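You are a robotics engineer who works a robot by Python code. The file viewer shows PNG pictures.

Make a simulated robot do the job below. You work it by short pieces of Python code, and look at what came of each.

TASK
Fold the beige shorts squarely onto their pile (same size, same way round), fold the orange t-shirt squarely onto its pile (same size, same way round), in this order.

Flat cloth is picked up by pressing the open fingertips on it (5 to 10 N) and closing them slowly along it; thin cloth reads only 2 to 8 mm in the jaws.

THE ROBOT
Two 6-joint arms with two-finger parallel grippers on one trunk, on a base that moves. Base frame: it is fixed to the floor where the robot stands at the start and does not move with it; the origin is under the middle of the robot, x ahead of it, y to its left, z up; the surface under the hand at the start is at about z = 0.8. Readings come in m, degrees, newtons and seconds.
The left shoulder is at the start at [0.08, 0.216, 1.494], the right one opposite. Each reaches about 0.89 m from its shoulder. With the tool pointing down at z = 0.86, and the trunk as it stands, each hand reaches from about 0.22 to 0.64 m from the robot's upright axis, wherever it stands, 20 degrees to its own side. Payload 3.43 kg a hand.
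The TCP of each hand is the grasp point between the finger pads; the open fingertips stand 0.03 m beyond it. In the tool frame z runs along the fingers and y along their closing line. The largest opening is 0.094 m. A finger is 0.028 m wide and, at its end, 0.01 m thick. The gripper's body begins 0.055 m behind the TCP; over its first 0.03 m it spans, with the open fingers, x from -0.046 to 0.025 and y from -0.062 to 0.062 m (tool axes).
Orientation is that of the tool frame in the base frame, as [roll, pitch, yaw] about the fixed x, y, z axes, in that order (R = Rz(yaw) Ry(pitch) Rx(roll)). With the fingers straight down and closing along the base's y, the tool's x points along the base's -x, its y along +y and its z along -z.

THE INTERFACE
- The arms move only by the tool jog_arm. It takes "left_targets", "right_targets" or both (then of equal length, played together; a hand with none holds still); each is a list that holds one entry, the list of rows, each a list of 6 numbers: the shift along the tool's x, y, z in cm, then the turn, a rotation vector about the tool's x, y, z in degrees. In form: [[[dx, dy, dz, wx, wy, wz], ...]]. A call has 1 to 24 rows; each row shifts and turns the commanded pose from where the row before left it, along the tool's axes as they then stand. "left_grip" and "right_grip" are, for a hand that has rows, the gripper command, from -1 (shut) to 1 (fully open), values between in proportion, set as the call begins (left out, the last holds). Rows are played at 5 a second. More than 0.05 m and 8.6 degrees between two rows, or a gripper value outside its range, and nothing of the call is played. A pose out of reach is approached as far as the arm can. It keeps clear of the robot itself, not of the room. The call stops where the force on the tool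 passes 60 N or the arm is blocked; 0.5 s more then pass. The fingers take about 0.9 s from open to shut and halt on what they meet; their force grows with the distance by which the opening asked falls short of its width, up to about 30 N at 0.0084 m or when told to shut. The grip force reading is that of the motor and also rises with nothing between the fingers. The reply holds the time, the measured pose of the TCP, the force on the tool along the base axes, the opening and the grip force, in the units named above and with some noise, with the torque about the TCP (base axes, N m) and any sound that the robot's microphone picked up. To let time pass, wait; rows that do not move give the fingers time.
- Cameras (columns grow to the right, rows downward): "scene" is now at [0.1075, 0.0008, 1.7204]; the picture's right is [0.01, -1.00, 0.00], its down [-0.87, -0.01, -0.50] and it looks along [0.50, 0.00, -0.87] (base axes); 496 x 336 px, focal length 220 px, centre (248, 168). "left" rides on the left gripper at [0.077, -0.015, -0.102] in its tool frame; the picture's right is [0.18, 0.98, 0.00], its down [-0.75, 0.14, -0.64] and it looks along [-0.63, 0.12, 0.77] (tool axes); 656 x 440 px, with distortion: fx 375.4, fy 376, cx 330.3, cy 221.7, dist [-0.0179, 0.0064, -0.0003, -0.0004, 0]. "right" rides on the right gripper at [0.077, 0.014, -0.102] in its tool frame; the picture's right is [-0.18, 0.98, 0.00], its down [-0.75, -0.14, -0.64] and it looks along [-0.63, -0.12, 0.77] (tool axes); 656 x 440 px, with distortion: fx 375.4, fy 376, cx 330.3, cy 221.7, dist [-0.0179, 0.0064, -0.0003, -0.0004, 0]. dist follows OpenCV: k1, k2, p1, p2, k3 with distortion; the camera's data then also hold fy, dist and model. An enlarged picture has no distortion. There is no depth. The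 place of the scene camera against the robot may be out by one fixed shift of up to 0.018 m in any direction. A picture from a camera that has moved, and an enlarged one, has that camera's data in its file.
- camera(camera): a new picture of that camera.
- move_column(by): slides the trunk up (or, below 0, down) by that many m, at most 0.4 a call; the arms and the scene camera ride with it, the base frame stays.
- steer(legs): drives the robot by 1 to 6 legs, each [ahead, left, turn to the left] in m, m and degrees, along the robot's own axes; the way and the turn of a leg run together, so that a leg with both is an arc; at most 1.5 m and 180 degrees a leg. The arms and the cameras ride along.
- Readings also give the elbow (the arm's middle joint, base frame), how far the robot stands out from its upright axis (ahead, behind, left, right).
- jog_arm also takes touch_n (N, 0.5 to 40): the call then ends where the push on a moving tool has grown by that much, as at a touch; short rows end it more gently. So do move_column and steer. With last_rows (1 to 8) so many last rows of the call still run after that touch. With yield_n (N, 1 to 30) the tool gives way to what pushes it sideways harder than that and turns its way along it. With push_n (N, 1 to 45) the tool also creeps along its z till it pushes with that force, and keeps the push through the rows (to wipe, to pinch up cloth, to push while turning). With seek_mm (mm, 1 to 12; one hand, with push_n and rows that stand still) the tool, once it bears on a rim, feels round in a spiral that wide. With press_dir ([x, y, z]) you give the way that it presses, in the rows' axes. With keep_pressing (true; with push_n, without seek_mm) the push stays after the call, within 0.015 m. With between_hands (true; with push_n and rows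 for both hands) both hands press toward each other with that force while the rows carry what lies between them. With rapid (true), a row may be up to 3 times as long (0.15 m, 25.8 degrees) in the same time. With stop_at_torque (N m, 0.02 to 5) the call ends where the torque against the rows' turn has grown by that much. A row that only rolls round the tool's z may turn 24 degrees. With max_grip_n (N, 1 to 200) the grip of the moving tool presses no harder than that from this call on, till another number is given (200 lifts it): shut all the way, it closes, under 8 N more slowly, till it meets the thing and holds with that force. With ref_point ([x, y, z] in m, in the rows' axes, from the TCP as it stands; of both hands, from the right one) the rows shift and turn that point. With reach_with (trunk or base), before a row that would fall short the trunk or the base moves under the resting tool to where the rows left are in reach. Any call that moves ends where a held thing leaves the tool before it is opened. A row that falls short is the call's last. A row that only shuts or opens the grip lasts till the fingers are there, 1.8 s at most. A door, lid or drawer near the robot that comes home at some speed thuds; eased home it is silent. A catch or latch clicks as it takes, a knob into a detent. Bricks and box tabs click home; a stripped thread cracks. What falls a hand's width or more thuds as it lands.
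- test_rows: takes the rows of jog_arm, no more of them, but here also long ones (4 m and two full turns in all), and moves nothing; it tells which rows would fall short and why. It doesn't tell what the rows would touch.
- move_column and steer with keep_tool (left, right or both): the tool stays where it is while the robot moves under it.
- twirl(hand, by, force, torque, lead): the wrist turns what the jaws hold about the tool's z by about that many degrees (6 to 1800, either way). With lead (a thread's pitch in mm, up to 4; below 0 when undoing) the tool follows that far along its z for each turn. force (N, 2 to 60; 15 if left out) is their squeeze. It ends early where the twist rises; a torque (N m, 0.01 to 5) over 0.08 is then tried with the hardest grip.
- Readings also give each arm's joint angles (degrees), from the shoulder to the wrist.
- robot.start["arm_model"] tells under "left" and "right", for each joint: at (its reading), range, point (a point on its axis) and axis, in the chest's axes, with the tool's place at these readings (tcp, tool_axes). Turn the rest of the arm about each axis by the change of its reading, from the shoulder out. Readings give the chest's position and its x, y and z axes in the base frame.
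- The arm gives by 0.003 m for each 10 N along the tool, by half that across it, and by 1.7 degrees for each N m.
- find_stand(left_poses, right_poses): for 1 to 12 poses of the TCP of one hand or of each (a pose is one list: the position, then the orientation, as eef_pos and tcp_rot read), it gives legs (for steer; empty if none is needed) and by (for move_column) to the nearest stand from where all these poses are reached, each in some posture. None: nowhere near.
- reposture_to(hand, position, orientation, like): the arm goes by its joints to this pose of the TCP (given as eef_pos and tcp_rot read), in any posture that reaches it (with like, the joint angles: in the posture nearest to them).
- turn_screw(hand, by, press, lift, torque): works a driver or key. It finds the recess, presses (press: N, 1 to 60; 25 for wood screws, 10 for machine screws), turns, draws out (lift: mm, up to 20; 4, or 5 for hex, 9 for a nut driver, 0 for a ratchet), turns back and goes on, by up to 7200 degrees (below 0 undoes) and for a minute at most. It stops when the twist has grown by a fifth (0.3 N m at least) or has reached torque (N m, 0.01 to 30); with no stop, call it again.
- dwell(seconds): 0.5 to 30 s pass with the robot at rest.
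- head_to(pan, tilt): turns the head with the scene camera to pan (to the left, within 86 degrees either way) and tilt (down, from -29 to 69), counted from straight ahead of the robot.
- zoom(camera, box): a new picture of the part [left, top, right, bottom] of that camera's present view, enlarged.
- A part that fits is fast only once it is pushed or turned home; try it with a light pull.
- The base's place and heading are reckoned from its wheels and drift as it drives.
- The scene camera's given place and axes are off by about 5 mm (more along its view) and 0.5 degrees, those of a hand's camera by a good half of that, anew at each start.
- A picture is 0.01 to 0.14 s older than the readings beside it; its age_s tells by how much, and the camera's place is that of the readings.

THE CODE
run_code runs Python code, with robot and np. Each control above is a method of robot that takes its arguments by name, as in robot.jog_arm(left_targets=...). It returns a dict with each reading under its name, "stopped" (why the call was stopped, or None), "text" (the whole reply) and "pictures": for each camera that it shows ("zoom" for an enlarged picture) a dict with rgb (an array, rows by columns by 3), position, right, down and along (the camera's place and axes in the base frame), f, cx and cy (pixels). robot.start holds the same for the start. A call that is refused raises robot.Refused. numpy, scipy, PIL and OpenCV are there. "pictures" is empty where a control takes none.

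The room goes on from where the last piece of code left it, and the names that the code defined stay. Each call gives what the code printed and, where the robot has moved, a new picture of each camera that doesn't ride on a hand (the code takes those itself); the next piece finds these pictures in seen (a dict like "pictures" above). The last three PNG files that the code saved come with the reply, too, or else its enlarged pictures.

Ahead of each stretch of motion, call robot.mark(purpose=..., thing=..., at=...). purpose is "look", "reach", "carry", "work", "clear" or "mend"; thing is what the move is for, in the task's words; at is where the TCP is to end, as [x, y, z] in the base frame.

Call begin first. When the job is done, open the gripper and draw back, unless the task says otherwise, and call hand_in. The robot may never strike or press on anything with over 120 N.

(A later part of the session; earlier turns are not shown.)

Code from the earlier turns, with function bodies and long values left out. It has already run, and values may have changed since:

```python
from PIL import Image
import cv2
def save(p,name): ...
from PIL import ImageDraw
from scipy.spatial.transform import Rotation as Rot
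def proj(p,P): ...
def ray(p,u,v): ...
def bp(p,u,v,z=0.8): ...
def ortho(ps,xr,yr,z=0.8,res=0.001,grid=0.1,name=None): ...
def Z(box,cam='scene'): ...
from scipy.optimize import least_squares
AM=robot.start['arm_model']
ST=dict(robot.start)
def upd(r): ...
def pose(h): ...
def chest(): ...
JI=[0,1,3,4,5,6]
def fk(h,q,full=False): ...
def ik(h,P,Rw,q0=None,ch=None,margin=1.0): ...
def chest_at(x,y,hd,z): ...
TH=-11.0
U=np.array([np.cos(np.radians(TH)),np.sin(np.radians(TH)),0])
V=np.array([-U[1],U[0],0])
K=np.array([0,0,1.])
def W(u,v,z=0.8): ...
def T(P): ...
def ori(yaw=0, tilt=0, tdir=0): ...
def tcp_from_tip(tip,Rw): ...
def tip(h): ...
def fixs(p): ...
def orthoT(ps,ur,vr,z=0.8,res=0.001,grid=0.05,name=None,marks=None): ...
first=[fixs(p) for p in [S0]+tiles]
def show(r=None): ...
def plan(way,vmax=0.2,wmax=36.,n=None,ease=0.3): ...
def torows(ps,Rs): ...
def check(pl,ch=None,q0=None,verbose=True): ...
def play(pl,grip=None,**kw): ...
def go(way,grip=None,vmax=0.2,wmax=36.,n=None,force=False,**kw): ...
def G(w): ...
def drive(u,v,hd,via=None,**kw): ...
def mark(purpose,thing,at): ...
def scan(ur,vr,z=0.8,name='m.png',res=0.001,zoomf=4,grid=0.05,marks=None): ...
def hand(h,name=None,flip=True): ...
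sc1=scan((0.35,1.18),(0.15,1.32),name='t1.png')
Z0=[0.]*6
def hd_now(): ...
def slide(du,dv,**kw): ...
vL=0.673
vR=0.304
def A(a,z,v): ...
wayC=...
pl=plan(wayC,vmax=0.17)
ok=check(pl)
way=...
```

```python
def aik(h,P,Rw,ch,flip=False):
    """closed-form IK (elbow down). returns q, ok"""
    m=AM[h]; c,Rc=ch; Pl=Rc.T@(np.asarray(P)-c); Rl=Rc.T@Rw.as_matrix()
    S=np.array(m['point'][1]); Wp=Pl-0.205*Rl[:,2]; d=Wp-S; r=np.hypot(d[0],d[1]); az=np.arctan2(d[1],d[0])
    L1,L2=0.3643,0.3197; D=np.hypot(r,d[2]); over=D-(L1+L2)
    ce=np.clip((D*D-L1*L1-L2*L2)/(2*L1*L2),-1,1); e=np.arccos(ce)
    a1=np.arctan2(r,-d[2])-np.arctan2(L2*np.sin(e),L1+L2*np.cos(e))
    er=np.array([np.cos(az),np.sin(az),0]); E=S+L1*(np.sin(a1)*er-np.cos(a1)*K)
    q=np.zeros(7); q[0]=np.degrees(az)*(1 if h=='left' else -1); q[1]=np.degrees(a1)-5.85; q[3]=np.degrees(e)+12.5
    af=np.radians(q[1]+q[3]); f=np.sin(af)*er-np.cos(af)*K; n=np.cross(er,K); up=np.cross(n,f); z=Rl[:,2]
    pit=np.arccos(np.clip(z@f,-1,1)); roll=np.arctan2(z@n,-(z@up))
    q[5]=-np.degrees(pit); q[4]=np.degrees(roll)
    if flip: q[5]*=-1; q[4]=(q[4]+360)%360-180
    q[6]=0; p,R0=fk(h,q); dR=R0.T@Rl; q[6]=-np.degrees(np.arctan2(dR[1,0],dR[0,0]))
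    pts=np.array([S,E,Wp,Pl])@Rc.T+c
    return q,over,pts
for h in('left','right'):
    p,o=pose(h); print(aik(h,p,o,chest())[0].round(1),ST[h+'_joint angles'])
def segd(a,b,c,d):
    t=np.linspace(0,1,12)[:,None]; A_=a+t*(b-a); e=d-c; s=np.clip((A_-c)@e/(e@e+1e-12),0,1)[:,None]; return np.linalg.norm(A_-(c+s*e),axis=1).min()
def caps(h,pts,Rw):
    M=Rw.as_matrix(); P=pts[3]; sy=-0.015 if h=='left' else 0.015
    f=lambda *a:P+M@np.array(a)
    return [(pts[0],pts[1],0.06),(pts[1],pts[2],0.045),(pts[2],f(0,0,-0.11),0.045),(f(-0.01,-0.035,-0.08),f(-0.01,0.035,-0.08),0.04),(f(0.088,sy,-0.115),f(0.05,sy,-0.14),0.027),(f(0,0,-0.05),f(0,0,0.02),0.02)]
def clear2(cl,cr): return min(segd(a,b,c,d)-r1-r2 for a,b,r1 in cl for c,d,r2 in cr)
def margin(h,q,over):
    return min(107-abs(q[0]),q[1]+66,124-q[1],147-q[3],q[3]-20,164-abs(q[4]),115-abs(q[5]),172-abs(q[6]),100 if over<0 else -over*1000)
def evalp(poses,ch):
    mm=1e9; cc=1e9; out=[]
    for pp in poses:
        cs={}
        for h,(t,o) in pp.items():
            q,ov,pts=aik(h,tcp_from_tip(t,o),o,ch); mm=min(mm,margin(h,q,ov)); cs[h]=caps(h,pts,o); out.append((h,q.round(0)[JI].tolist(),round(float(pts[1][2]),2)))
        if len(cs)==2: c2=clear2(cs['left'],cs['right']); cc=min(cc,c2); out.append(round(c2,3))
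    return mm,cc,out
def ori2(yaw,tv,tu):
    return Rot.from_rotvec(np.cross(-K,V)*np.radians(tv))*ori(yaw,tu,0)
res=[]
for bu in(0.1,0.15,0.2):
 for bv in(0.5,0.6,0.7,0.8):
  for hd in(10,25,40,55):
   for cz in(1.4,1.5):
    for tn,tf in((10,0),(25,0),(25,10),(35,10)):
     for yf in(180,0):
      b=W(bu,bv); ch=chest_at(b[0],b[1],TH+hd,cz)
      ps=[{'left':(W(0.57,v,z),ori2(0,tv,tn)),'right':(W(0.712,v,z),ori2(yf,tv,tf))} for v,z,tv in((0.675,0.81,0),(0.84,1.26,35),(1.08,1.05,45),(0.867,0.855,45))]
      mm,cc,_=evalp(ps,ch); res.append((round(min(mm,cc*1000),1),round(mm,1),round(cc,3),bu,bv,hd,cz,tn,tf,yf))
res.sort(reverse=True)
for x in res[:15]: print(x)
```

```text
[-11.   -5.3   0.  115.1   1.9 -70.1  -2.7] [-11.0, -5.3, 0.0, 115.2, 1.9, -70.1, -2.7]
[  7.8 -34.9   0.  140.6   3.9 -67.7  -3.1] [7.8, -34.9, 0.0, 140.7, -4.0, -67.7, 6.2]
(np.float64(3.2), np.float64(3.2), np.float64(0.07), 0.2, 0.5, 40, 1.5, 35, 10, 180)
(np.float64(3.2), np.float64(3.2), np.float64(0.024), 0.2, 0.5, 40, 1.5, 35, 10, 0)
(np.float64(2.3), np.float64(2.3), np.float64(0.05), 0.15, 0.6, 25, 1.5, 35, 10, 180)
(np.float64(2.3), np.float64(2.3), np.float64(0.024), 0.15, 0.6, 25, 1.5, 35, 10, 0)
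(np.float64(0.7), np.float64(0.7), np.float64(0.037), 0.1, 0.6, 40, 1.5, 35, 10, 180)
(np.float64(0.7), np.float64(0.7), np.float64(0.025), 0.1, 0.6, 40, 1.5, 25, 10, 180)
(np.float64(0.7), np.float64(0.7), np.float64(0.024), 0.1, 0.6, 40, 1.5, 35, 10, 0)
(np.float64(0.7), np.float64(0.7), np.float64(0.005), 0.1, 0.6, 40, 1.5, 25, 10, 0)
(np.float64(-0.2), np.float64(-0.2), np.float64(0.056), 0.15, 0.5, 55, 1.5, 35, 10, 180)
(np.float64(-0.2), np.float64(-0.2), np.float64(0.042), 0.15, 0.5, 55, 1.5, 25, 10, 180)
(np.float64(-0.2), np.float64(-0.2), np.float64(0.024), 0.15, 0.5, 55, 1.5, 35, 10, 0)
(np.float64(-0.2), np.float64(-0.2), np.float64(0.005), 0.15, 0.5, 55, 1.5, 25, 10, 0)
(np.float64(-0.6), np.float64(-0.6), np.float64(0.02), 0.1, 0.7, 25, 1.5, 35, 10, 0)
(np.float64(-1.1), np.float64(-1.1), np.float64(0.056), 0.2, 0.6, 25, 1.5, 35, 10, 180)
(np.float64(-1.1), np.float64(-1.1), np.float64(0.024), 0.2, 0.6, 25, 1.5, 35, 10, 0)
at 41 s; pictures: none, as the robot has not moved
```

```python
def aik(h,P,Rw,ch,flip=False):
    m=AM[h]; c,Rc=ch; Pl=Rc.T@(np.asarray(P)-c); Rl=Rc.T@Rw.as_matrix()
    S=np.array(m['point'][1]); Wp=Pl-0.205*Rl[:,2]; d=Wp-S; r=np.hypot(d[0],d[1]); az=np.arctan2(d[1],d[0])
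    L1,L2=0.3643,0.3197; D=np.hypot(r,d[2]); over=D-(L1+L2)
    ce=np.clip((D*D-L1*L1-L2*L2)/(2*L1*L2),-1,1); e=np.arccos(ce)
    a1=np.arctan2(r,-d[2])-np.arctan2(L2*np.sin(e),L1+L2*np.cos(e))
    er=np.array([np.cos(az),np.sin(az),0]); E=S+L1*(np.sin(a1)*er-np.cos(a1)*K); sg=1 if h=='left' else -1
    q=np.zeros(7); q[0]=np.degrees(az)*sg; q[1]=np.degrees(a1)-5.85; q[3]=np.degrees(e)+12.5
    af=np.radians(q[1]+q[3]); f=np.sin(af)*er-np.cos(af)*K; n=np.cross(er,K); up=np.cross(n,f); z=Rl[:,2]
    pit=np.arccos(np.clip(z@f,-1,1)); roll=np.arctan2(z@n,-(z@up))*sg
    q[5]=-np.degrees(pit); q[4]=np.degrees(roll)
    if flip: q[5]*=-1; q[4]=(q[4]+360)%360-180
    q[6]=0; p,R0=fk(h,q); dR=R0.T@Rl; q[6]=-sg*np.degrees(np.arctan2(dR[1,0],dR[0,0]))
    pts=np.array([S,E,Wp,Pl])@Rc.T+c
    return q,over,pts
for h in('left','right'):
    p,o=pose(h); print(aik(h,p,o,chest())[0].round(1),ST[h+'_joint angles'])
res=[]
for bu in(0.08,0.14,0.2):
 for bv in(0.6,0.7,0.8,0.9):
  for hd in(0,15,30,45):
    for tn,tf in((15,0),(25,0),(25,10),(35,10),(35,20)):
     for yf in(180,0):
      cz=1.5
      b=W(bu,bv); ch=chest_at(b[0],b[1],TH+hd,cz)
      ps=[{'left':(W(0.57,v,z),ori2(0,tv,tn)),'right':(W(0.712,v,z),ori2(yf,tv,tf))} for v,z,tv in((0.84,1.26,30),(1.08,1.05,30),(0.867,0.845,30))]
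      mm,cc,_=evalp(ps,ch); res.append(tuple(float(a) for a in(round(min(mm,cc*500),1),round(mm,1),round(cc,3),bu,bv,hd,cz,tn,tf,yf)))
res.sort(reverse=True)
for x in res[:25]: print(x)
```

```text
[-11.   -5.3   0.  115.1   1.9 -70.1  -2.7] [-11.0, -5.3, 0.0, 115.2, 1.9, -70.1, -2.7]
[  7.8 -34.9   0.  140.6  -3.9 -67.7   6.1] [7.8, -34.9, 0.0, 140.7, -4.0, -67.7, 6.2]
(2.3, 2.3, 0.02, 0.14, 0.6, 30.0, 1.5, 35.0, 20.0, 180.0)
(1.5, 1.5, 0.008, 0.08, 0.6, 45.0, 1.5, 35.0, 20.0, 180.0)
(-0.2, -0.2, 0.002, 0.08, 0.7, 15.0, 1.5, 35.0, 20.0, 180.0)
(-0.8, 2.3, -0.002, 0.14, 0.6, 30.0, 1.5, 35.0, 20.0, 0.0)
(-0.8, 1.5, -0.002, 0.08, 0.6, 45.0, 1.5, 35.0, 20.0, 0.0)
(-0.8, -0.2, -0.002, 0.08, 0.7, 15.0, 1.5, 35.0, 20.0, 0.0)
(-1.7, -1.7, 0.04, 0.14, 0.6, 30.0, 1.5, 35.0, 10.0, 180.0)
(-1.7, -1.7, 0.024, 0.14, 0.6, 30.0, 1.5, 35.0, 10.0, 0.0)
(-2.2, -2.2, 0.026, 0.2, 0.6, 30.0, 1.5, 35.0, 20.0, 180.0)
(-2.2, -2.2, -0.002, 0.2, 0.6, 30.0, 1.5, 35.0, 20.0, 0.0)
(-2.9, 0.8, -0.006, 0.08, 0.7, 30.0, 1.5, 35.0, 20.0, 180.0)
(-2.9, 0.8, -0.006, 0.08, 0.7, 30.0, 1.5, 35.0, 20.0, 0.0)
(-2.9, -2.9, 0.013, 0.14, 0.6, 45.0, 1.5, 35.0, 20.0, 180.0)
(-2.9, -2.9, -0.002, 0.14, 0.6, 45.0, 1.5, 35.0, 20.0, 0.0)
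(-3.7, -3.7, 0.025, 0.08, 0.6, 45.0, 1.5, 35.0, 10.0, 180.0)
(-3.7, -3.7, 0.024, 0.08, 0.6, 45.0, 1.5, 35.0, 10.0, 0.0)
(-3.7, -3.7, 0.013, 0.08, 0.6, 45.0, 1.5, 25.0, 10.0, 180.0)
(-3.7, -3.7, 0.005, 0.08, 0.6, 45.0, 1.5, 25.0, 10.0, 0.0)
(-3.9, -3.9, 0.0, 0.14, 0.7, 30.0, 1.5, 35.0, 20.0, 180.0)
(-3.9, -3.9, -0.002, 0.14, 0.7, 30.0, 1.5, 35.0, 20.0, 0.0)
(-4.8, -4.8, 0.01, 0.08, 0.7, 30.0, 1.5, 35.0, 10.0, 180.0)
(-4.8, -4.8, 0.01, 0.08, 0.7, 30.0, 1.5, 35.0, 10.0, 0.0)
(-4.8, -4.8, -0.001, 0.08, 0.7, 30.0, 1.5, 25.0, 10.0, 180.0)
(-4.8, -4.8, -0.001, 0.08, 0.7, 30.0, 1.5, 25.0, 10.0, 0.0)
(-5.2, -5.2, 0.021, 0.14, 0.7, 15.0, 1.5, 35.0, 10.0, 180.0)
at 41 s; pictures: none, as the robot has not moved
```

```python
from scipy.optimize import minimize
def seqposes(x,yf):
    bu,bv,hd,tn,tf,t1,t2,t3=x
    return [{'left':(W(0.57,v,z),ori2(0,tv,tn)),'right':(W(0.712,v,z),ori2(yf,tv,tf))} for v,z,tv in((0.86,1.255,t1),(1.08,1.05,t2),(0.867,0.845,t3))]
def cost(x,yf,cz):
    bu,bv,hd,tn,tf,t1,t2,t3=x; b=W(bu,bv); ch=chest_at(b[0],b[1],TH+hd,cz)
    mm,cc,_=evalp(seqposes(x,yf),ch)
    return -min(mm,cc*500,12)+0.05*(abs(tn)+abs(tf))
bnds=[(0,0.2),(0.4,1.0),(-10,55),(0,35),(-10,25),(0,70),(0,70),(0,60)]
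for yf in(180,0):
  for x0 in([0.14,0.6,30,25,10,60,45,40],[0.1,0.75,15,30,15,50,40,30],[0.2,0.5,45,20,0,60,45,45]):
    s=minimize(cost,x0,args=(yf,1.5),method='Nelder-Mead',bounds=bnds,options=dict(maxfev=450,initial_simplex=np.vstack([x0,np.array(x0)+np.diag([-.04,.06,8,6,6,8,8,8])])))
    b=W(*s.x[:2]); print(yf,s.x.round(2),round(s.fun,1),evalp(seqposes(s.x,yf),chest_at(b[0],b[1],TH+s.x[2],1.5)))
```

```text
180 [ 0.11  0.55 43.34  9.28 -0.   68.79 54.96 23.25] -11.5 (np.float64(12.0018183246126), np.float64(0.025290147605288193), [('left', [-57.0, 33.0, 86.0, -73.0, -103.0, -23.0], 1.22), ('right', [18.0, 21.0, 107.0, 58.0, -84.0, -136.0], 1.17), np.float64(0.025), ('left', [-30.0, 28.0, 66.0, -52.0, -72.0, -12.0], 1.2), ('right', [-5.0, 44.0, 39.0, 48.0, -47.0, -155.0], 1.26), np.float64(0.049), ('left', [-42.0, 34.0, 32.0, -27.0, -59.0, 10.0], 1.22), ('right', [4.0, 33.0, 34.0, 22.0, -54.0, -152.0], 1.22), np.float64(0.045)])
180 [ 0.2   0.46 54.99 11.63 -0.06 53.44 34.08 13.29] -11.4 (np.float64(12.017719708496884), np.float64(0.06448741224112325), [('left', [-51.0, 28.0, 106.0, -52.0, -103.0, -37.0], 1.2), ('right', [12.0, 21.0, 118.0, 36.0, -96.0, -118.0], 1.18), np.float64(0.064), ('left', [-21.0, 33.0, 68.0, -21.0, -72.0, -36.0], 1.22), ('right', [-7.0, 53.0, 32.0, 19.0, -55.0, -124.0], 1.31), np.float64(0.064), ('left', [-34.0, 25.0, 49.0, -9.0, -59.0, -18.0], 1.19), ('right', [-0.0, 31.0, 41.0, 9.0, -61.0, -128.0], 1.21), np.float64(0.064)])
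180 [ 1.700e-01  4.700e-01  4.885e+01  2.210e+00 -6.000e-02  6.713e+01
  5.944e+01  2.291e+01] -11.9 (np.float64(12.001206466942094), np.float64(0.02404446709145726), [('left', [-52.0, 30.0, 92.0, -71.0, -103.0, -29.0], 1.21), ('right', [11.0, 18.0, 112.0, 48.0, -80.0, -128.0], 1.17), np.float64(0.024), ('left', [-27.0, 32.0, 57.0, -57.0, -68.0, -11.0], 1.21), ('right', [-7.0, 45.0, 32.0, 54.0, -36.0, -157.0], 1.27), np.float64(0.038), ('left', [-37.0, 34.0, 32.0, -25.0, -62.0, -1.0], 1.22), ('right', [-1.0, 32.0, 36.0, 19.0, -52.0, -140.0], 1.21), np.float64(0.034)])
0 [ 0.15  0.5  53.99 14.9  -3.65 69.49 57.08 30.39] -11.1 (np.float64(12.049482698883182), np.float64(0.024905181157105803), [('left', [-59.0, 28.0, 94.0, -68.0, -92.0, -28.0], 1.2), ('right', [25.0, 17.0, 112.0, 58.0, -85.0, 47.0], 1.16), np.float64(0.025), ('left', [-32.0, 29.0, 62.0, -51.0, -58.0, -15.0], 1.2), ('right', [3.0, 39.0, 46.0, 50.0, -49.0, 28.0], 1.24), np.float64(0.025), ('left', [-47.0, 32.0, 32.0, -37.0, -50.0, 10.0], 1.21), ('right', [13.0, 25.0, 46.0, 30.0, -57.0, 26.0], 1.19), np.float64(0.025)])
0 [ 0.09  0.65 39.99 33.96  0.   69.79 16.32 33.07] -10.3 (np.float64(12.11568565431795), np.float64(0.024163380616985794), [('left', [-64.0, 24.0, 99.0, -70.0, -90.0, -23.0], 1.18), ('right', [26.0, 20.0, 107.0, 66.0, -92.0, 39.0], 1.17), np.float64(0.024), ('left', [-20.0, 17.0, 93.0, -2.0, -73.0, -25.0], 1.16), ('right', [-8.0, 56.0, 32.0, 11.0, -76.0, 47.0], 1.33), np.float64(0.05), ('left', [-54.0, 21.0, 44.0, -52.0, -47.0, 35.0], 1.18), ('right', [15.0, 24.0, 47.0, 35.0, -60.0, 10.0], 1.18), np.float64(0.05)])
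0 [ 0.19  0.52 45.64  7.98 -8.95 70.   39.12 14.67] -11.2 (np.float64(12.010689535235343), np.float64(0.027883395472640623), [('left', [-56.0, 22.0, 104.0, -75.0, -103.0, -31.0], 1.18), ('right', [13.0, 17.0, 112.0, 60.0, -86.0, 47.0], 1.16), np.float64(0.028), ('left', [-20.0, 23.0, 83.0, -31.0, -80.0, -30.0], 1.18), ('right', [-10.0, 51.0, 32.0, 34.0, -59.0, 41.0], 1.3), np.float64(0.028), ('left', [-35.0, 18.0, 61.0, -14.0, -69.0, -8.0], 1.17), ('right', [-3.0, 35.0, 32.0, 18.0, -64.0, 39.0], 1.23), np.float64(0.028)])
at 41 s; pictures: none, as the robot has not moved
```

```python
def E(poses,bu,bv,hd,cz):
    b=W(bu,bv); mm,cc,out=evalp(poses,chest_at(b[0],b[1],TH+hd,cz)); print('margin',round(float(mm),1),'clear',round(float(cc),3))
    for o in out: print('   ',o if not isinstance(o,np.floating) else float(o))
br=[{'left':(W(0.63,0.59,0.81),ori(76,3,166)),'right':(W(0.56,0.36,0.81),ori(76,3,166))},
    {'left':(W(0.53,0.61,0.81),ori(76,3,166)),'right':(W(0.47,0.38,0.81),ori(76,3,166))},
    {'left':(W(0.62,0.69,0.81),ori(76,3,166)),'right':(W(0.55,0.28,0.81),ori(76,3,166))},
    {'left':(W(0.55,0.70,0.81),ori(76,3,166)),'right':(W(0.46,0.29,0.81),ori(76,3,166))}]
E(br,0.16,0.49,48,1.40)
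E(br,0.0075,0.474,13.5,1.33)
ps=[{'left':(W(0.57,v,z),ori2(0,tv,10)),'right':(W(0.712,v,z),ori2(180,tv,0))} for v,z,tv in((0.675,0.81,0),(0.68,0.95,15),(0.74,1.12,45),(0.86,1.255,65),(1.08,1.05,45),(0.867,0.845,25))]
E(ps,0.16,0.49,48,1.43); E(ps,0.16,0.49,48,1.5)
```

```text
margin -12.0 clear 0.046
    ('left', [-58.0, 53.0, 12.0, -0.0, -69.0, 86.0], 1.21)
    ('right', [62.0, -24.0, 119.0, 0.0, -98.0, -90.0], 1.05)
    0.08
    ('left', [-58.0, 24.0, 66.0, -0.0, -93.0, 86.0], 1.08)
    ('right', [62.0, -40.0, 127.0, -0.0, -90.0, -90.0], 1.1)
    0.077
    ('left', [-49.0, 46.0, 26.0, -1.0, -75.0, 77.0], 1.18)
    ('right', [82.0, -20.0, 117.0, -1.0, -99.0, -110.0], 1.05)
    0.131
    ('left', [-48.0, 26.0, 62.0, -1.0, -91.0, 76.0], 1.09)
    ('right', [98.0, -33.0, 124.0, -2.0, -94.0, -126.0], 1.08)
    0.046
margin 1.4 clear 0.077
    ('left', [-24.0, 54.0, 23.0, -0.0, -81.0, 87.0], 1.15)
    ('right', [4.0, 15.0, 92.0, 1.0, -109.0, -66.0], 0.99)
    0.08
    ('left', [-24.0, 27.0, 73.0, -0.0, -103.0, 87.0], 1.02)
    ('right', [-2.0, 2.0, 108.0, 2.0, -113.0, -60.0], 0.97)
    0.077
    ('left', [-15.0, 45.0, 42.0, -1.0, -90.0, 77.0], 1.1)
    ('right', [14.0, 12.0, 95.0, 1.0, -111.0, -77.0], 0.98)
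    0.252
    ('left', [-14.0, 29.0, 70.0, -1.0, -102.0, 76.0], 1.03)
    ('right', [13.0, -2.0, 112.0, 1.0, -114.0, -75.0], 0.97)
    0.256
margin 1.6 clear 0.013
    ('left', [-50.0, 21.0, 65.0, -0.0, -75.0, 2.0], 1.1)
    ('right', [9.0, 13.0, 77.0, -0.0, -89.0, -141.0], 1.08)
    0.026
    ('left', [-57.0, 22.0, 87.0, -16.0, -100.0, 3.0], 1.11)
    ('right', [16.0, 9.0, 105.0, 13.0, -106.0, -143.0], 1.08)
    0.013
    ('left', [-62.0, 29.0, 96.0, -51.0, -113.0, -17.0], 1.13)
    ('right', [21.0, 15.0, 120.0, 41.0, -106.0, -131.0], 1.09)
    0.034
    ('left', [-53.0, 34.0, 103.0, -69.0, -104.0, -40.0], 1.15)
    ('right', [12.0, 27.0, 116.0, 47.0, -91.0, -119.0], 1.12)
    0.061
    ('left', [-23.0, 30.0, 80.0, -34.0, -80.0, -33.0], 1.14)
    ('right', [-8.0, 47.0, 50.0, 27.0, -60.0, -129.0], 1.21)
    0.061
    ('left', [-39.0, 21.0, 66.0, -24.0, -74.0, -7.0], 1.11)
    ('right', [1.0, 24.0, 62.0, 18.0, -69.0, -137.0], 1.11)
    0.047
margin 8.5 clear 0.009
    ('left', [-50.0, 26.0, 42.0, -0.0, -59.0, 2.0], 1.19)
    ('right', [9.0, 16.0, 59.0, -0.0, -75.0, -141.0], 1.16)
    0.037
    ('left', [-57.0, 21.0, 76.0, -16.0, -89.0, 7.0], 1.17)
    ('right', [16.0, 7.0, 95.0, 13.0, -94.0, -146.0], 1.15)
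    0.009
    ('left', [-62.0, 25.0, 90.0, -48.0, -107.0, -8.0], 1.19)
    ('right', [21.0, 9.0, 114.0, 40.0, -96.0, -139.0], 1.15)
    0.018
    ('left', [-53.0, 27.0, 99.0, -67.0, -100.0, -31.0], 1.2)
    ('right', [12.0, 19.0, 112.0, 48.0, -84.0, -128.0], 1.17)
    0.047
    ('left', [-23.0, 29.0, 70.0, -36.0, -70.0, -26.0], 1.2)
    ('right', [-8.0, 50.0, 32.0, 32.0, -47.0, -138.0], 1.3)
    0.061
    ('left', [-39.0, 26.0, 45.0, -26.0, -59.0, -0.0], 1.19)
    ('right', [1.0, 30.0, 40.0, 21.0, -53.0, -143.0], 1.2)
    0.057
at 41 s; pictures: none, as the robot has not moved
```

```python
mark('mend','beige shorts',W(0.632,0.595,0.84))
slide(0.085,0.015)
oB=ori(76,3,166)
go({'left':[(W(0.628,0.63,0.90),ori(45,12,0)),(W(0.636,0.595,0.835),oB)],'right':[(W(0.55,0.33,0.905),ori(45,12,0)),(W(0.575,0.365,0.835),oB)]},grip={'left':-1,'right':-1},vmax=0.18,wmax=40); show()
L2=hand('left','a.png'); R2=hand('right','b.png')
orthoT([R2,L2],(0.38,0.8),(0.2,0.8),z=0.81,res=0.0007,name='t1.png',marks=[T(tip('left')),T(tip('right'))]);
```

```text
left n 13 maxerr 0.0000 at 11 elbow z min 1.07 qmin [-26.  -4.  44.  -6. -90.   1.] qmax [-12.  36. 114.   0. -72.  89.] dq 10.0
right n 13 maxerr 0.0000 at 1 elbow z min 1.07 qmin [  3. -34.  92.  -3. -99. -66.] qmax [ 11.   4. 140.   1. -70.   3.] dq 8.0
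left tip [0.6382 0.5952 0.8333] rot [176.9, 0.0, -114.9] F [0.3, 1.5, -0.3] open 0.0 g 21.3 q [-26.5, 35.9, 0.0, 44.1, -0.1, -83.0, 89.0]
right tip [0.5775 0.3653 0.8336] rot [177.0, -0.1, -114.9] F [-0.1, -0.6, -0.7] open 0.0 g 21.7 q [3.4, 3.5, 0.0, 92.4, 1.2, -98.7, -65.8]
base uv [0.0891 0.4859] 2.5 chest z 1.4319 t 45.9 stopped None
at 46 s; pictures: scene, a.png, b.png, t1.png
```

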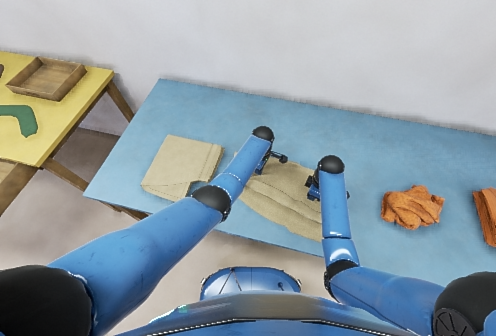

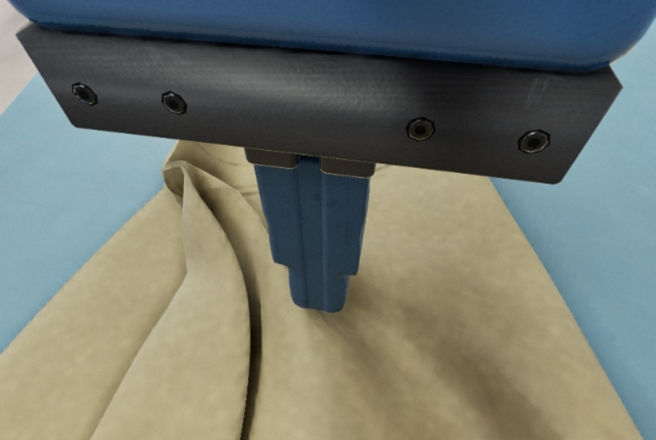

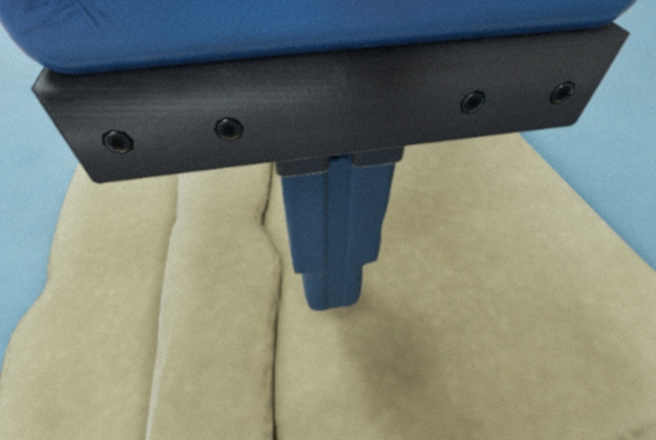

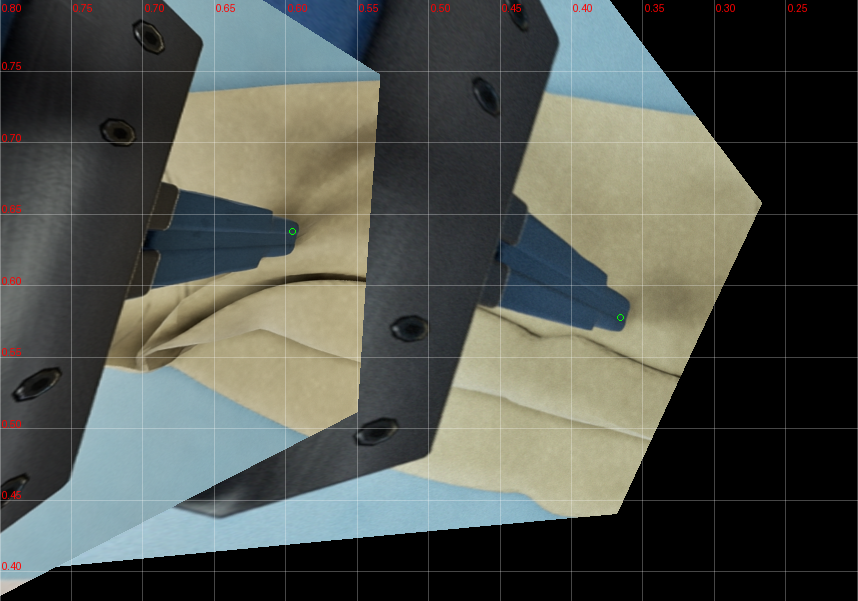

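```python
go({'left':[(W(0.626,0.595,0.809),oB)],'right':[(W(0.569,0.367,0.809),oB)]},vmax=0.08)
r=upd(robot.jog_arm(left_targets=[[Z0]*4],right_targets=[[Z0]*4],push_n=4)); show()
for w in (0.031,0.062,0.094):
    r=upd(robot.jog_arm(left_targets=[[[0,0.78,0,0,0,0]]*2],right_targets=[[[0,0.78,0,0,0,0]]*2],left_grip=G(w),right_grip=G(w),push_n=4)); show()
L2=hand('left','a.png'); R2=hand('right','b.png')
sc=scan((0.38,0.8),(0.2,0.8),name='t1.png',res=0.0007,zoomf=6)
```

```text
left n 4 maxerr 0.0000 at 0 elbow z min 1.16 qmin [-27.  35.  41.  -0. -82.  89.] qmax [-27.  36.  43.  -0. -79.  89.] dq 1.0
right n 4 maxerr 0.0000 at 1 elbow z min 1.07 qmin [  3.   2.  89.   1. -98. -66.] qmax [  3.   3.  92.   1. -94. -65.] dq 2.0
left tip [0.6257 0.5952 0.8044] rot [177.1, 0.1, -115.0] F [0.5, 2.5, 4.4] open 0.0 g 21.3 q [-26.8, 35.3, 0.0, 39.6, -0.1, -77.7, 89.3]
right tip [0.5685 0.3669 0.8051] rot [177.1, -0.1, -115.0] F [0.1, -1.8, 2.0] open 0.0 g 21.8 q [2.8, 2.4, 0.0, 88.5, 1.1, -93.6, -65.2]
base uv [0.0891 0.4858] 2.5 chest z 1.4321 t 48.3 stopped None
left tip [0.6114 0.5988 0.8051] rot [177.3, 0.1, -115.0] F [-0.1, 0.4, 3.3] open 0.0307 g 0.0 q [-26.8, 30.6, 0.0, 48.0, -0.1, -81.3, 89.3]
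right tip [0.5535 0.3706 0.806 ] rot [177.3, 0.0, -115.0] F [1.0, -0.4, 1.8] open 0.031 g 0.1 q [1.8, -0.1, 0.0, 91.6, 1.1, -93.9, -64.1]
base uv [0.0891 0.4859] 2.6 chest z 1.432 t 49.3 stopped None
left tip [0.5956 0.6026 0.8056] rot [177.3, -0.1, -115.0] F [-0.9, 1.7, 5.0] open 0.0615 g 0.1 q [-26.7, 26.9, 0.0, 54.2, 0.1, -83.9, 89.1]
right tip [0.5375 0.3742 0.8065] rot [177.0, 0.2, -115.0] F [2.2, 0.2, 2.1] open 0.0622 g 0.4 q [0.9, -2.1, 0.0, 93.8, 1.5, -94.4, -63.3]
base uv [0.0891 0.4858] 2.6 chest z 1.4319 t 50.6 stopped None
left tip [0.5814 0.6061 0.806 ] rot [177.7, -0.1, -115.0] F [-1.4, 2.2, 3.8] open 0.0938 g 0.1 q [-26.6, 23.1, 0.0, 60.5, 0.0, -85.9, 89.1]
right tip [0.5232 0.3782 0.8066] rot [177.5, 0.1, -115.0] F [-0.9, -1.2, 5.6] open 0.094 g 0.0 q [-0.6, -4.6, 0.0, 96.5, 1.3, -94.1, -61.8]
base uv [0.0868 0.4855] 2.5 chest z 1.432 t 51.7 stopped None
at 52 s; pictures: scene, a.png, b.png, t1.png
```

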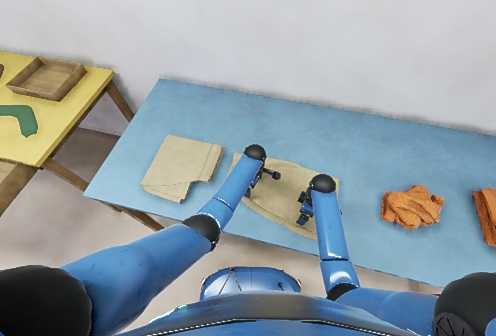

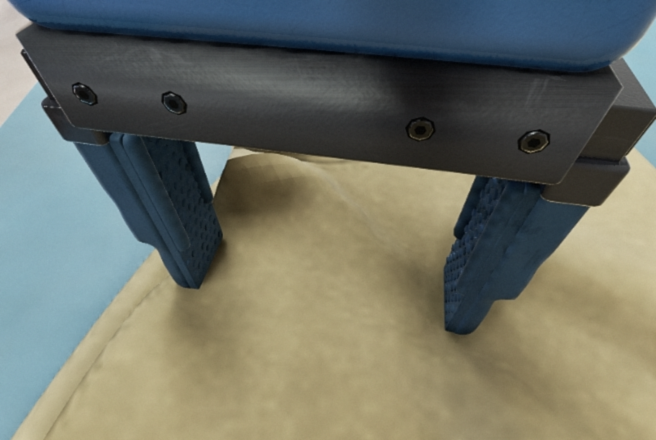

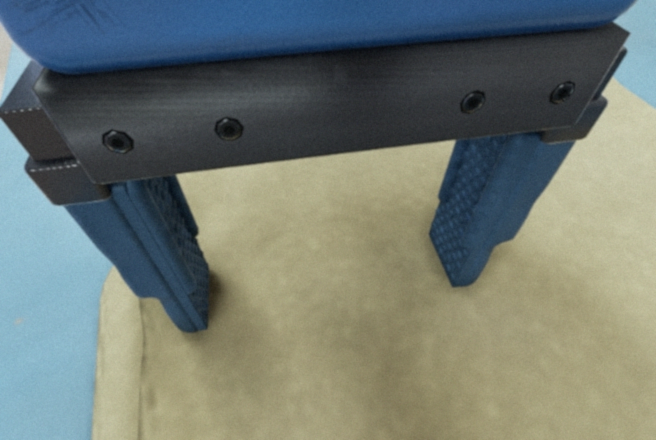

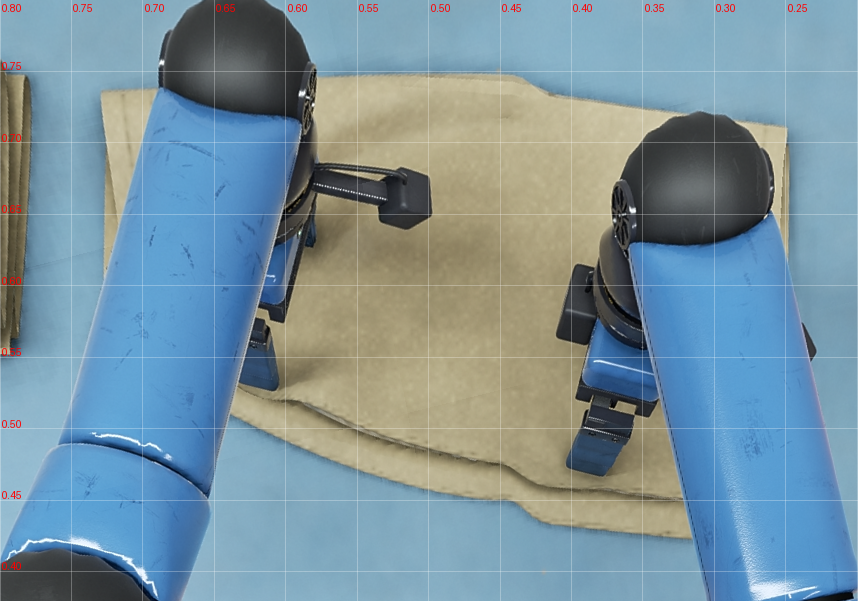

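```python
mark('reach','beige shorts',W(0.57,0.66,0.90))
go({'left':[(W(0.58,0.612,0.84),oB),(W(0.575,0.655,0.875),ori(60,3,100))],'right':[(W(0.523,0.38,0.84),oB),(W(0.58,0.43,0.90),ori(105,0,0))]},grip={'left':G(0.08),'right':G(0.08)},vmax=0.15); show()
L2=hand('left','a.png')
sc=scan((0.38,0.8),(0.2,0.8),name='t1.png',res=0.0007,zoomf=6)
orthoT([L2],(0.45,0.8),(0.5,0.9),z=0.806,res=0.0005,name='t2.png',marks=[T(tip('left'))]);
```

```text
left n 7 maxerr 0.0000 at 4 elbow z min 1.10 qmin [-26.  18.  63.  -3. -99.  68.] qmax [-22.  23.  80.   0. -88.  89.] dq 5.0
right n 7 maxerr 0.0000 at 0 elbow z min 1.07 qmin [  -7.   -5.   98.   -0. -108.  -85.] qmax [ -1.   6. 106.   1. -96. -62.] dq 6.0
left tip [0.5745 0.6551 0.8735] rot [177.5, 2.0, -131.0] F [-0.6, 0.5, -1.3] open 0.08 g 0.0 q [-22.4, 18.4, 0.0, 79.7, -2.8, -99.8, 68.4]
right tip [0.5804 0.4301 0.8982] rot [179.4, 0.1, -86.3] F [0.6, -0.4, -0.5] open 0.08 g 0.0 q [-6.6, 6.2, 0.0, 100.9, 0.2, -107.6, -84.5]
base uv [0.0866 0.4856] 2.5 chest z 1.4319 t 53.7 stopped None
at 54 s; pictures: scene, a.png, t1.png, t2.png
```

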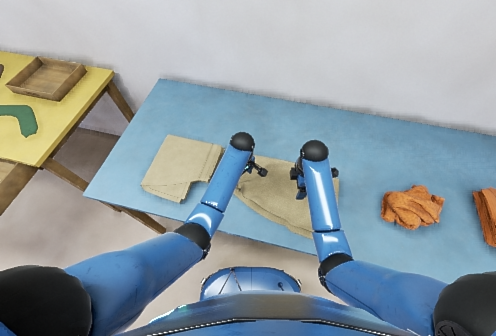

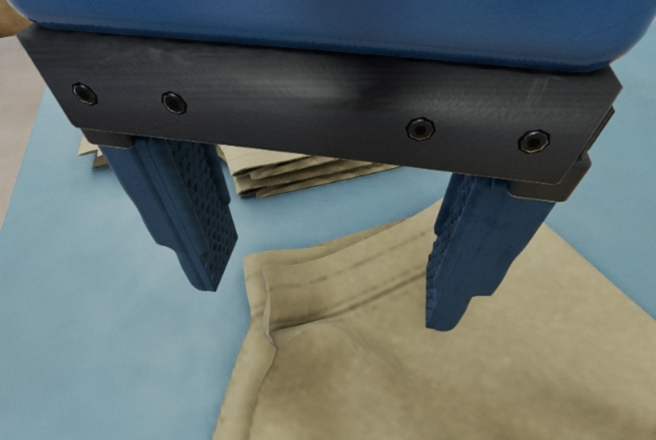

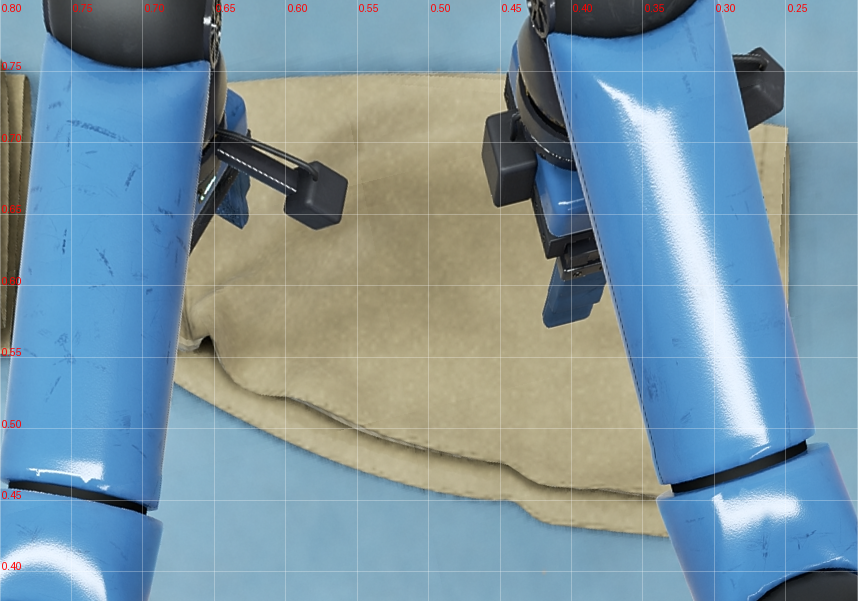

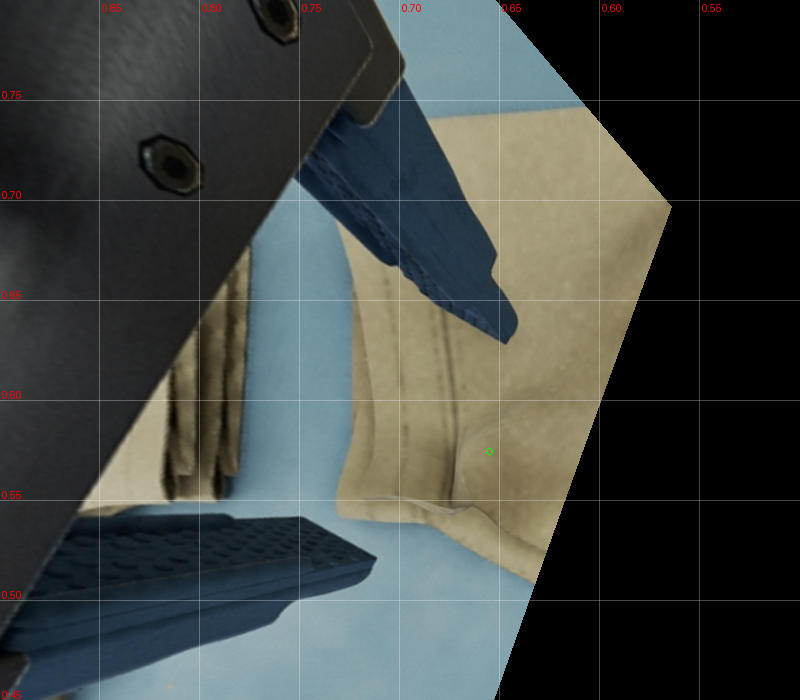

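```python
def base_now():
    c,Rc=chest(); return c[0],c[1],hd_now()
def drive(u,v,hd_rel,via=None,**kw):
    x,y,h0=base_now(); legs=[]
    for (uu,vv,hh) in (via or [])+[(u,v,hd_rel)]:
        hh=hh+TH; t=W(uu,vv); d=Rot.from_euler('z',-h0,degrees=True).apply([t[0]-x,t[1]-y,0]); a=np.radians(hh-h0)
        if abs(a)>1e-4:
            A_=np.array([[np.sin(a),-(1-np.cos(a))],[1-np.cos(a),np.sin(a)]])/a; d=np.linalg.solve(A_,d[:2])
        legs.append([float(d[0]),float(d[1]),float(hh-h0)]); x,y,h0=t[0],t[1],hh
    r=upd(robot.steer(legs=legs,**kw))
    if r['stopped']: print('STOPPED',r['stopped'])
    return r
mark('reach','beige shorts',W(0.57,0.675,0.84))
r=drive(0.16,0.49,48); show(); print(ST['stands out'],hd_now())
sc=scan((0.33,0.85),(0.15,1.15),name='t1.png',res=0.0008,zoomf=5)
L2=hand('left'); R2=hand('right')
orthoT([R2],(0.33,0.85),(0.15,1.15),res=0.0008,name='t2.png');orthoT([L2],(0.33,0.85),(0.15,1.15),res=0.0008,name='t3.png');
```

```text
left tip [0.4704 0.8991 0.8736] rot [177.5, 2.0, -97.4] F [-0.4, 0.7, -1.5] open 0.08 g 0.0 q [-22.4, 18.4, 0.0, 79.7, -2.8, -99.8, 68.5]
right tip [0.5998 0.715  0.8983] rot [179.5, 0.2, -52.8] F [0.4, -0.4, -1.1] open 0.08 g 0.0 q [-6.6, 6.1, 0.0, 100.9, 0.2, -107.6, -84.4]
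base uv [0.1554 0.4921] 36.1 chest z 1.4319 t 55.9 stopped None
[0.56, 0.39, 0.38, 0.36] 36.123844310199786
at 56 s; pictures: scene, t1.png, t2.png, t3.png
```

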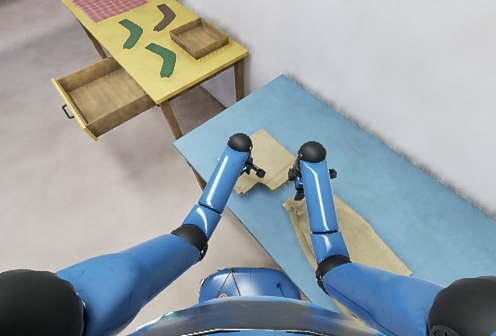

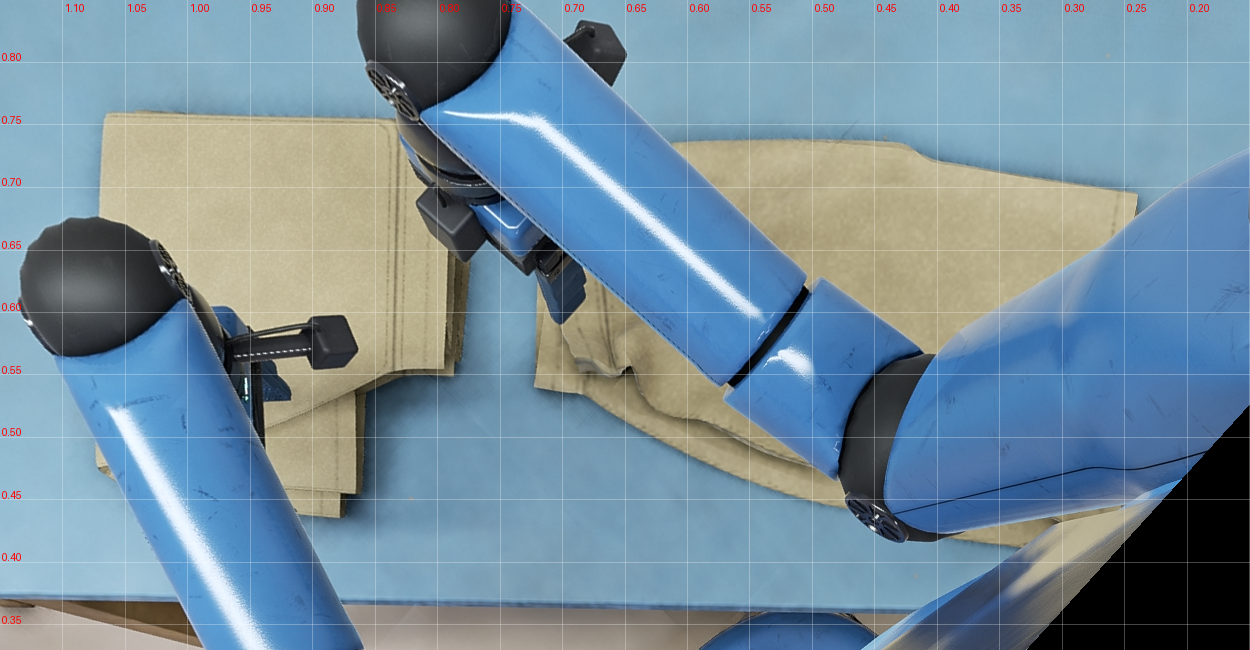

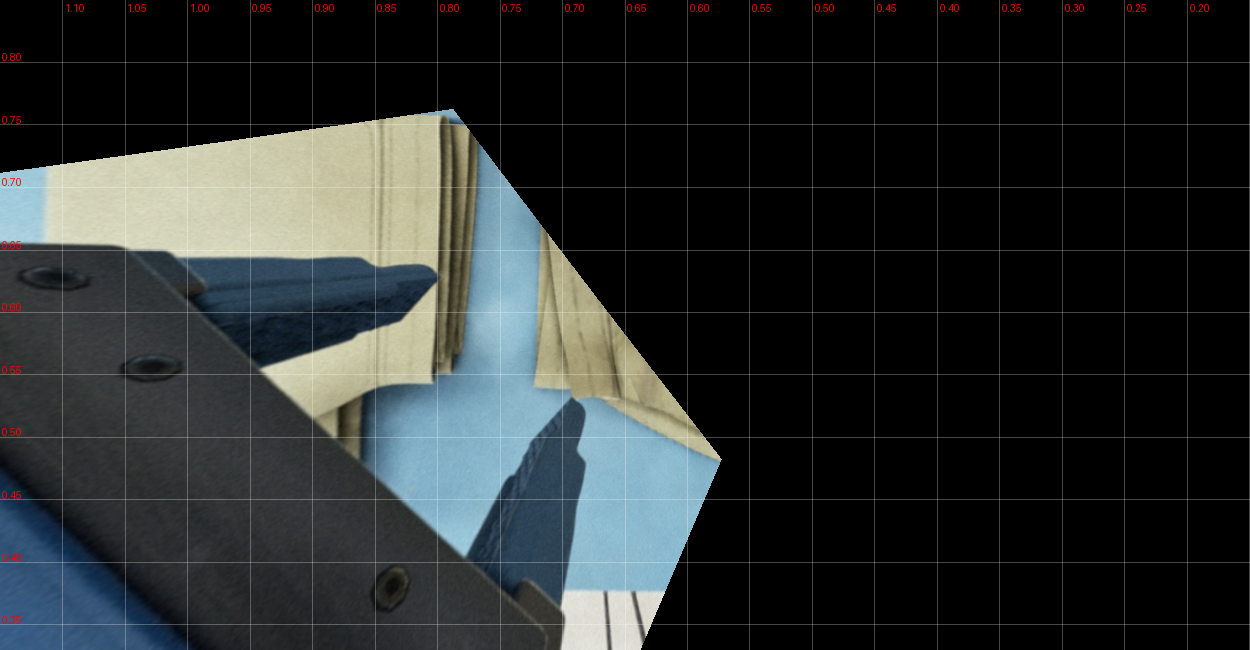

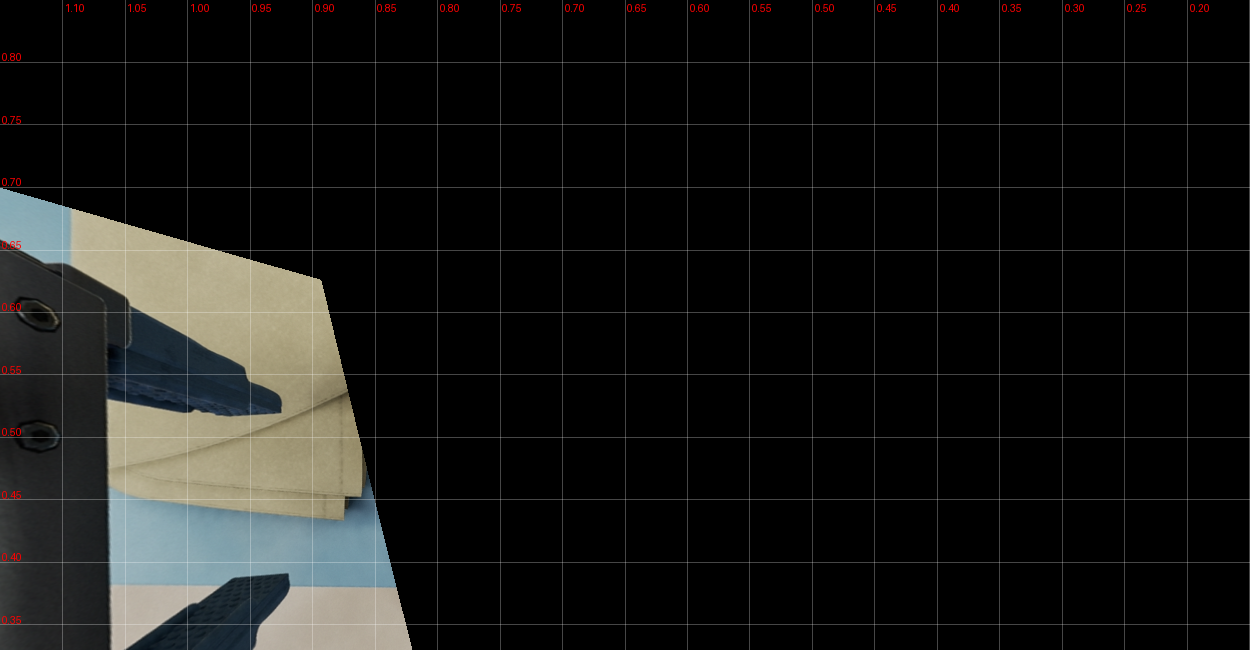

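```python
O=np.zeros(3)
def W(u,v,z=0.8): return O+u*U+v*V+z*K
def T(P): P=np.asarray(P)-O; return np.array([P@U,P@V,P[2]])
def orthoT(ps,ur,vr,z=0.8,res=0.001,grid=0.05,name=None,marks=None):
    if isinstance(ps,dict): ps=[ps]
    M=np.array([U,V,K]); qs=[]
    for p in ps:
        q=dict(p); q['position']=M@(np.array(p['position'])-O)
        for k in('right','down','along'): q[k]=M@np.array(p[k])
        qs.append(q)
    raw=ortho(qs,ur,vr,z,res,grid,name)
    if name and marks is not None:
        I=Image.open(name); D=ImageDraw.Draw(I)
        for m in marks:
            m=np.atleast_2d(np.array(m,float)); pts=[((vr[1]-a[1])/res,(ur[1]-a[0])/res) for a in m]
            if len(pts)>1: D.line(pts,fill=(0,255,0))
            else: D.ellipse([pts[0][0]-3,pts[0][1]-3,pts[0][0]+3,pts[0][1]+3],outline=(0,255,0))
        I.save(name)
    return raw
def tablemask(im):
    h=cv2.cvtColor(cv2.GaussianBlur(im,(0,0),1.0),cv2.COLOR_RGB2HSV).astype(int)
    return (h[...,0]>=92)&(h[...,0]<=106)&(h[...,1]>45)&(h[...,1]<140)&(h[...,2]>130)
def edges(ps):
    res=0.001; ur=(0.3,1.2); vr=(-0.7,1.4); im=orthoT(ps,ur,vr,res=res); m=tablemask(im); valid=im.sum(2)>0
    uu=lambda r:ur[1]-r*res; vv=lambda c:vr[1]-c*res
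    out={'near':[],'far':[],'left':[],'right':[]}
    def tr(a,ok):  # a: inside first
        if not ok.all() or not a[:12].all() or a[-12:].any(): return None
        i=np.argmin(a); return None if a[i:].sum()>1 else i-0.5
    for c in range(0,m.shape[1],10):
        r0=int((ur[1]-0.412)/res); i=tr(m[r0:r0+80,c],valid[r0:r0+80,c])
        if i is not None: out['near'].append((uu(r0+i),vv(c)))
        r0=int((ur[1]-1.092)/res); i=tr(m[r0:r0-80:-1,c],valid[r0:r0-80:-1,c])
        if i is not None: out['far'].append((uu(r0-i),vv(c)))
    for r in range(0,m.shape[0],10):
        c0=int((vr[1]-1.253)/res); i=tr(m[r,c0:c0-80:-1],valid[r,c0:c0-80:-1])
        if i is not None: out['left'].append((uu(r),vv(c0-i)))
        c0=int((vr[1]+0.56)/res); i=tr(m[r,c0:c0+80],valid[r,c0:c0+80])
        if i is not None: out['right'].append((uu(r),vv(c0+i)))
    return {k:np.array(v).reshape(-1,2) for k,v in out.items()}
def fitl(x,y):
    if len(x)<6: return None
    s=least_squares(lambda p:p[0]+p[1]*(x-x.mean())-y,[np.median(y),0],loss='cauchy',f_scale=0.002); return round(float(x.mean()),3),round(float(s.x[0]),4),round(float(np.degrees(s.x[1])),2),len(x)
def report(e):
    for k in('near','far'): print(k,fitl(e[k][:,1],e[k][:,0]))
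    for k in('left','right'): print(k,fitl(e[k][:,0],e[k][:,1]))
print('start'); report(edges(first))
print('stand 1'); report(edges(sc1))
def fullscan():
    S=robot.camera(camera='scene'); upd({k:v for k,v in S.items() if k!='stopped'})
    return [fixs(S['pictures']['scene'])]+[fixs(Z([x,y,x+170,y+115])) for y in(40,130,220) for x in(0,163,326)]
fs=fullscan(); print('now'); report(edges(fs))
```

```text
start
near (0.572, 0.3771, -0.1, 119)
far (0.36, 1.1424, 0.08, 189)
left (0.775, 1.3003, 0.66, 74)
right (0.755, -0.5919, -0.46, 76)
stand 1
near (0.659, 0.3718, -0.08, 81)
far (0.414, 1.1328, -0.18, 159)
left (0.722, 1.2939, 0.58, 48)
right None
now
near (0.811, 0.3675, 0.86, 79)
far (0.705, 1.1277, 1.32, 116)
left (0.755, 1.2892, -0.47, 76)
right None
at 56 s; pictures: 170_zoom.png, 171_zoom.png, 172_zoom.png
```

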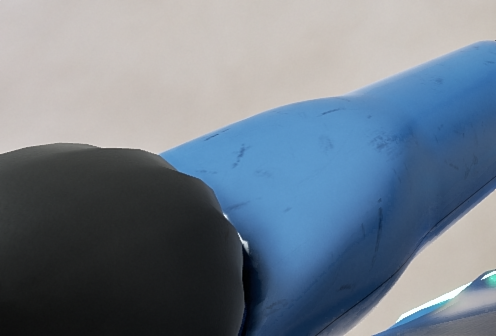

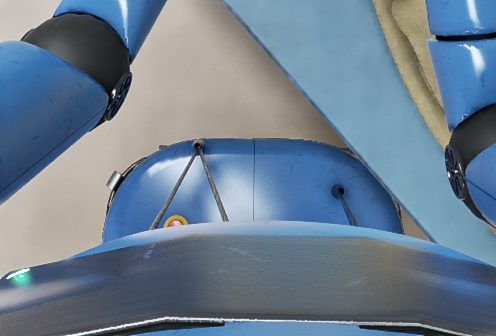

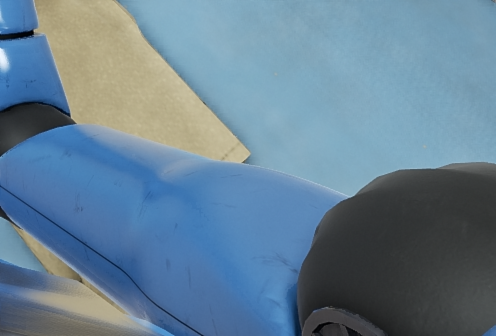

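```python
REF={'near':0.372,'far':1.133,'left':1.294,'right':-0.598}
def register(ps,apply=True):
    global O,U,V,TH
    e=edges(ps)
    def f(x):
        c,s=np.cos(x[0]),np.sin(x[0]); r=[]
        for k,p in e.items():
            if len(p)<5: continue
            u=c*p[:,0]+s*p[:,1]-x[1]; v=-s*p[:,0]+c*p[:,1]-x[2]
            r.append((u if k in('near','far') else v)-REF[k])
        return np.r_[np.concatenate(r),1e-2*x[2]]
    x=least_squares(f,[0,0,0],loss='cauchy',f_scale=0.003).x
    print('reg',np.degrees(x[0]).round(2),x[1:].round(4),{k:len(v) for k,v in e.items()})
    if apply:
        TH+=np.degrees(x[0]); U=np.array([np.cos(np.radians(TH)),np.sin(np.radians(TH)),0]); V=np.array([-U[1],U[0],0]); O=O+x[1]*U+x[2]*V
register(fs); report(edges(fs))
orthoT([R2],(0.45,0.8),(0.55,0.9),z=0.805,res=0.0005,name='t2.png');
orthoT(sc,(0.4,0.8),(0.55,1.15),z=0.805,res=0.0005,name='t1.png');
show()
```

```text
reg -1.09 [-0.0194  0.0097] {'near': 79, 'far': 116, 'left': 76, 'right': 0}
near (0.827, 0.3713, -0.24, 74)
far (0.715, 1.1334, 0.22, 116)
left (0.75, 1.2936, 0.6, 77)
right None
left tip [0.4726 0.8982 0.8736] rot [177.5, 2.0, -97.4] F [-0.4, 0.7, -1.5] open 0.08 g 0.0 q [-22.4, 18.4, 0.0, 79.7, -2.8, -99.8, 68.5]
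right tip [0.6055 0.7166 0.8983] rot [179.5, 0.2, -52.8] F [0.4, -0.4, -1.1] open 0.08 g 0.0 q [-6.6, 6.1, 0.0, 100.9, 0.2, -107.6, -84.4]
base uv [0.1654 0.4853] 36.1 chest z 1.4319 t 55.9 stopped None
at 56 s; pictures: t2.png, t1.png
```

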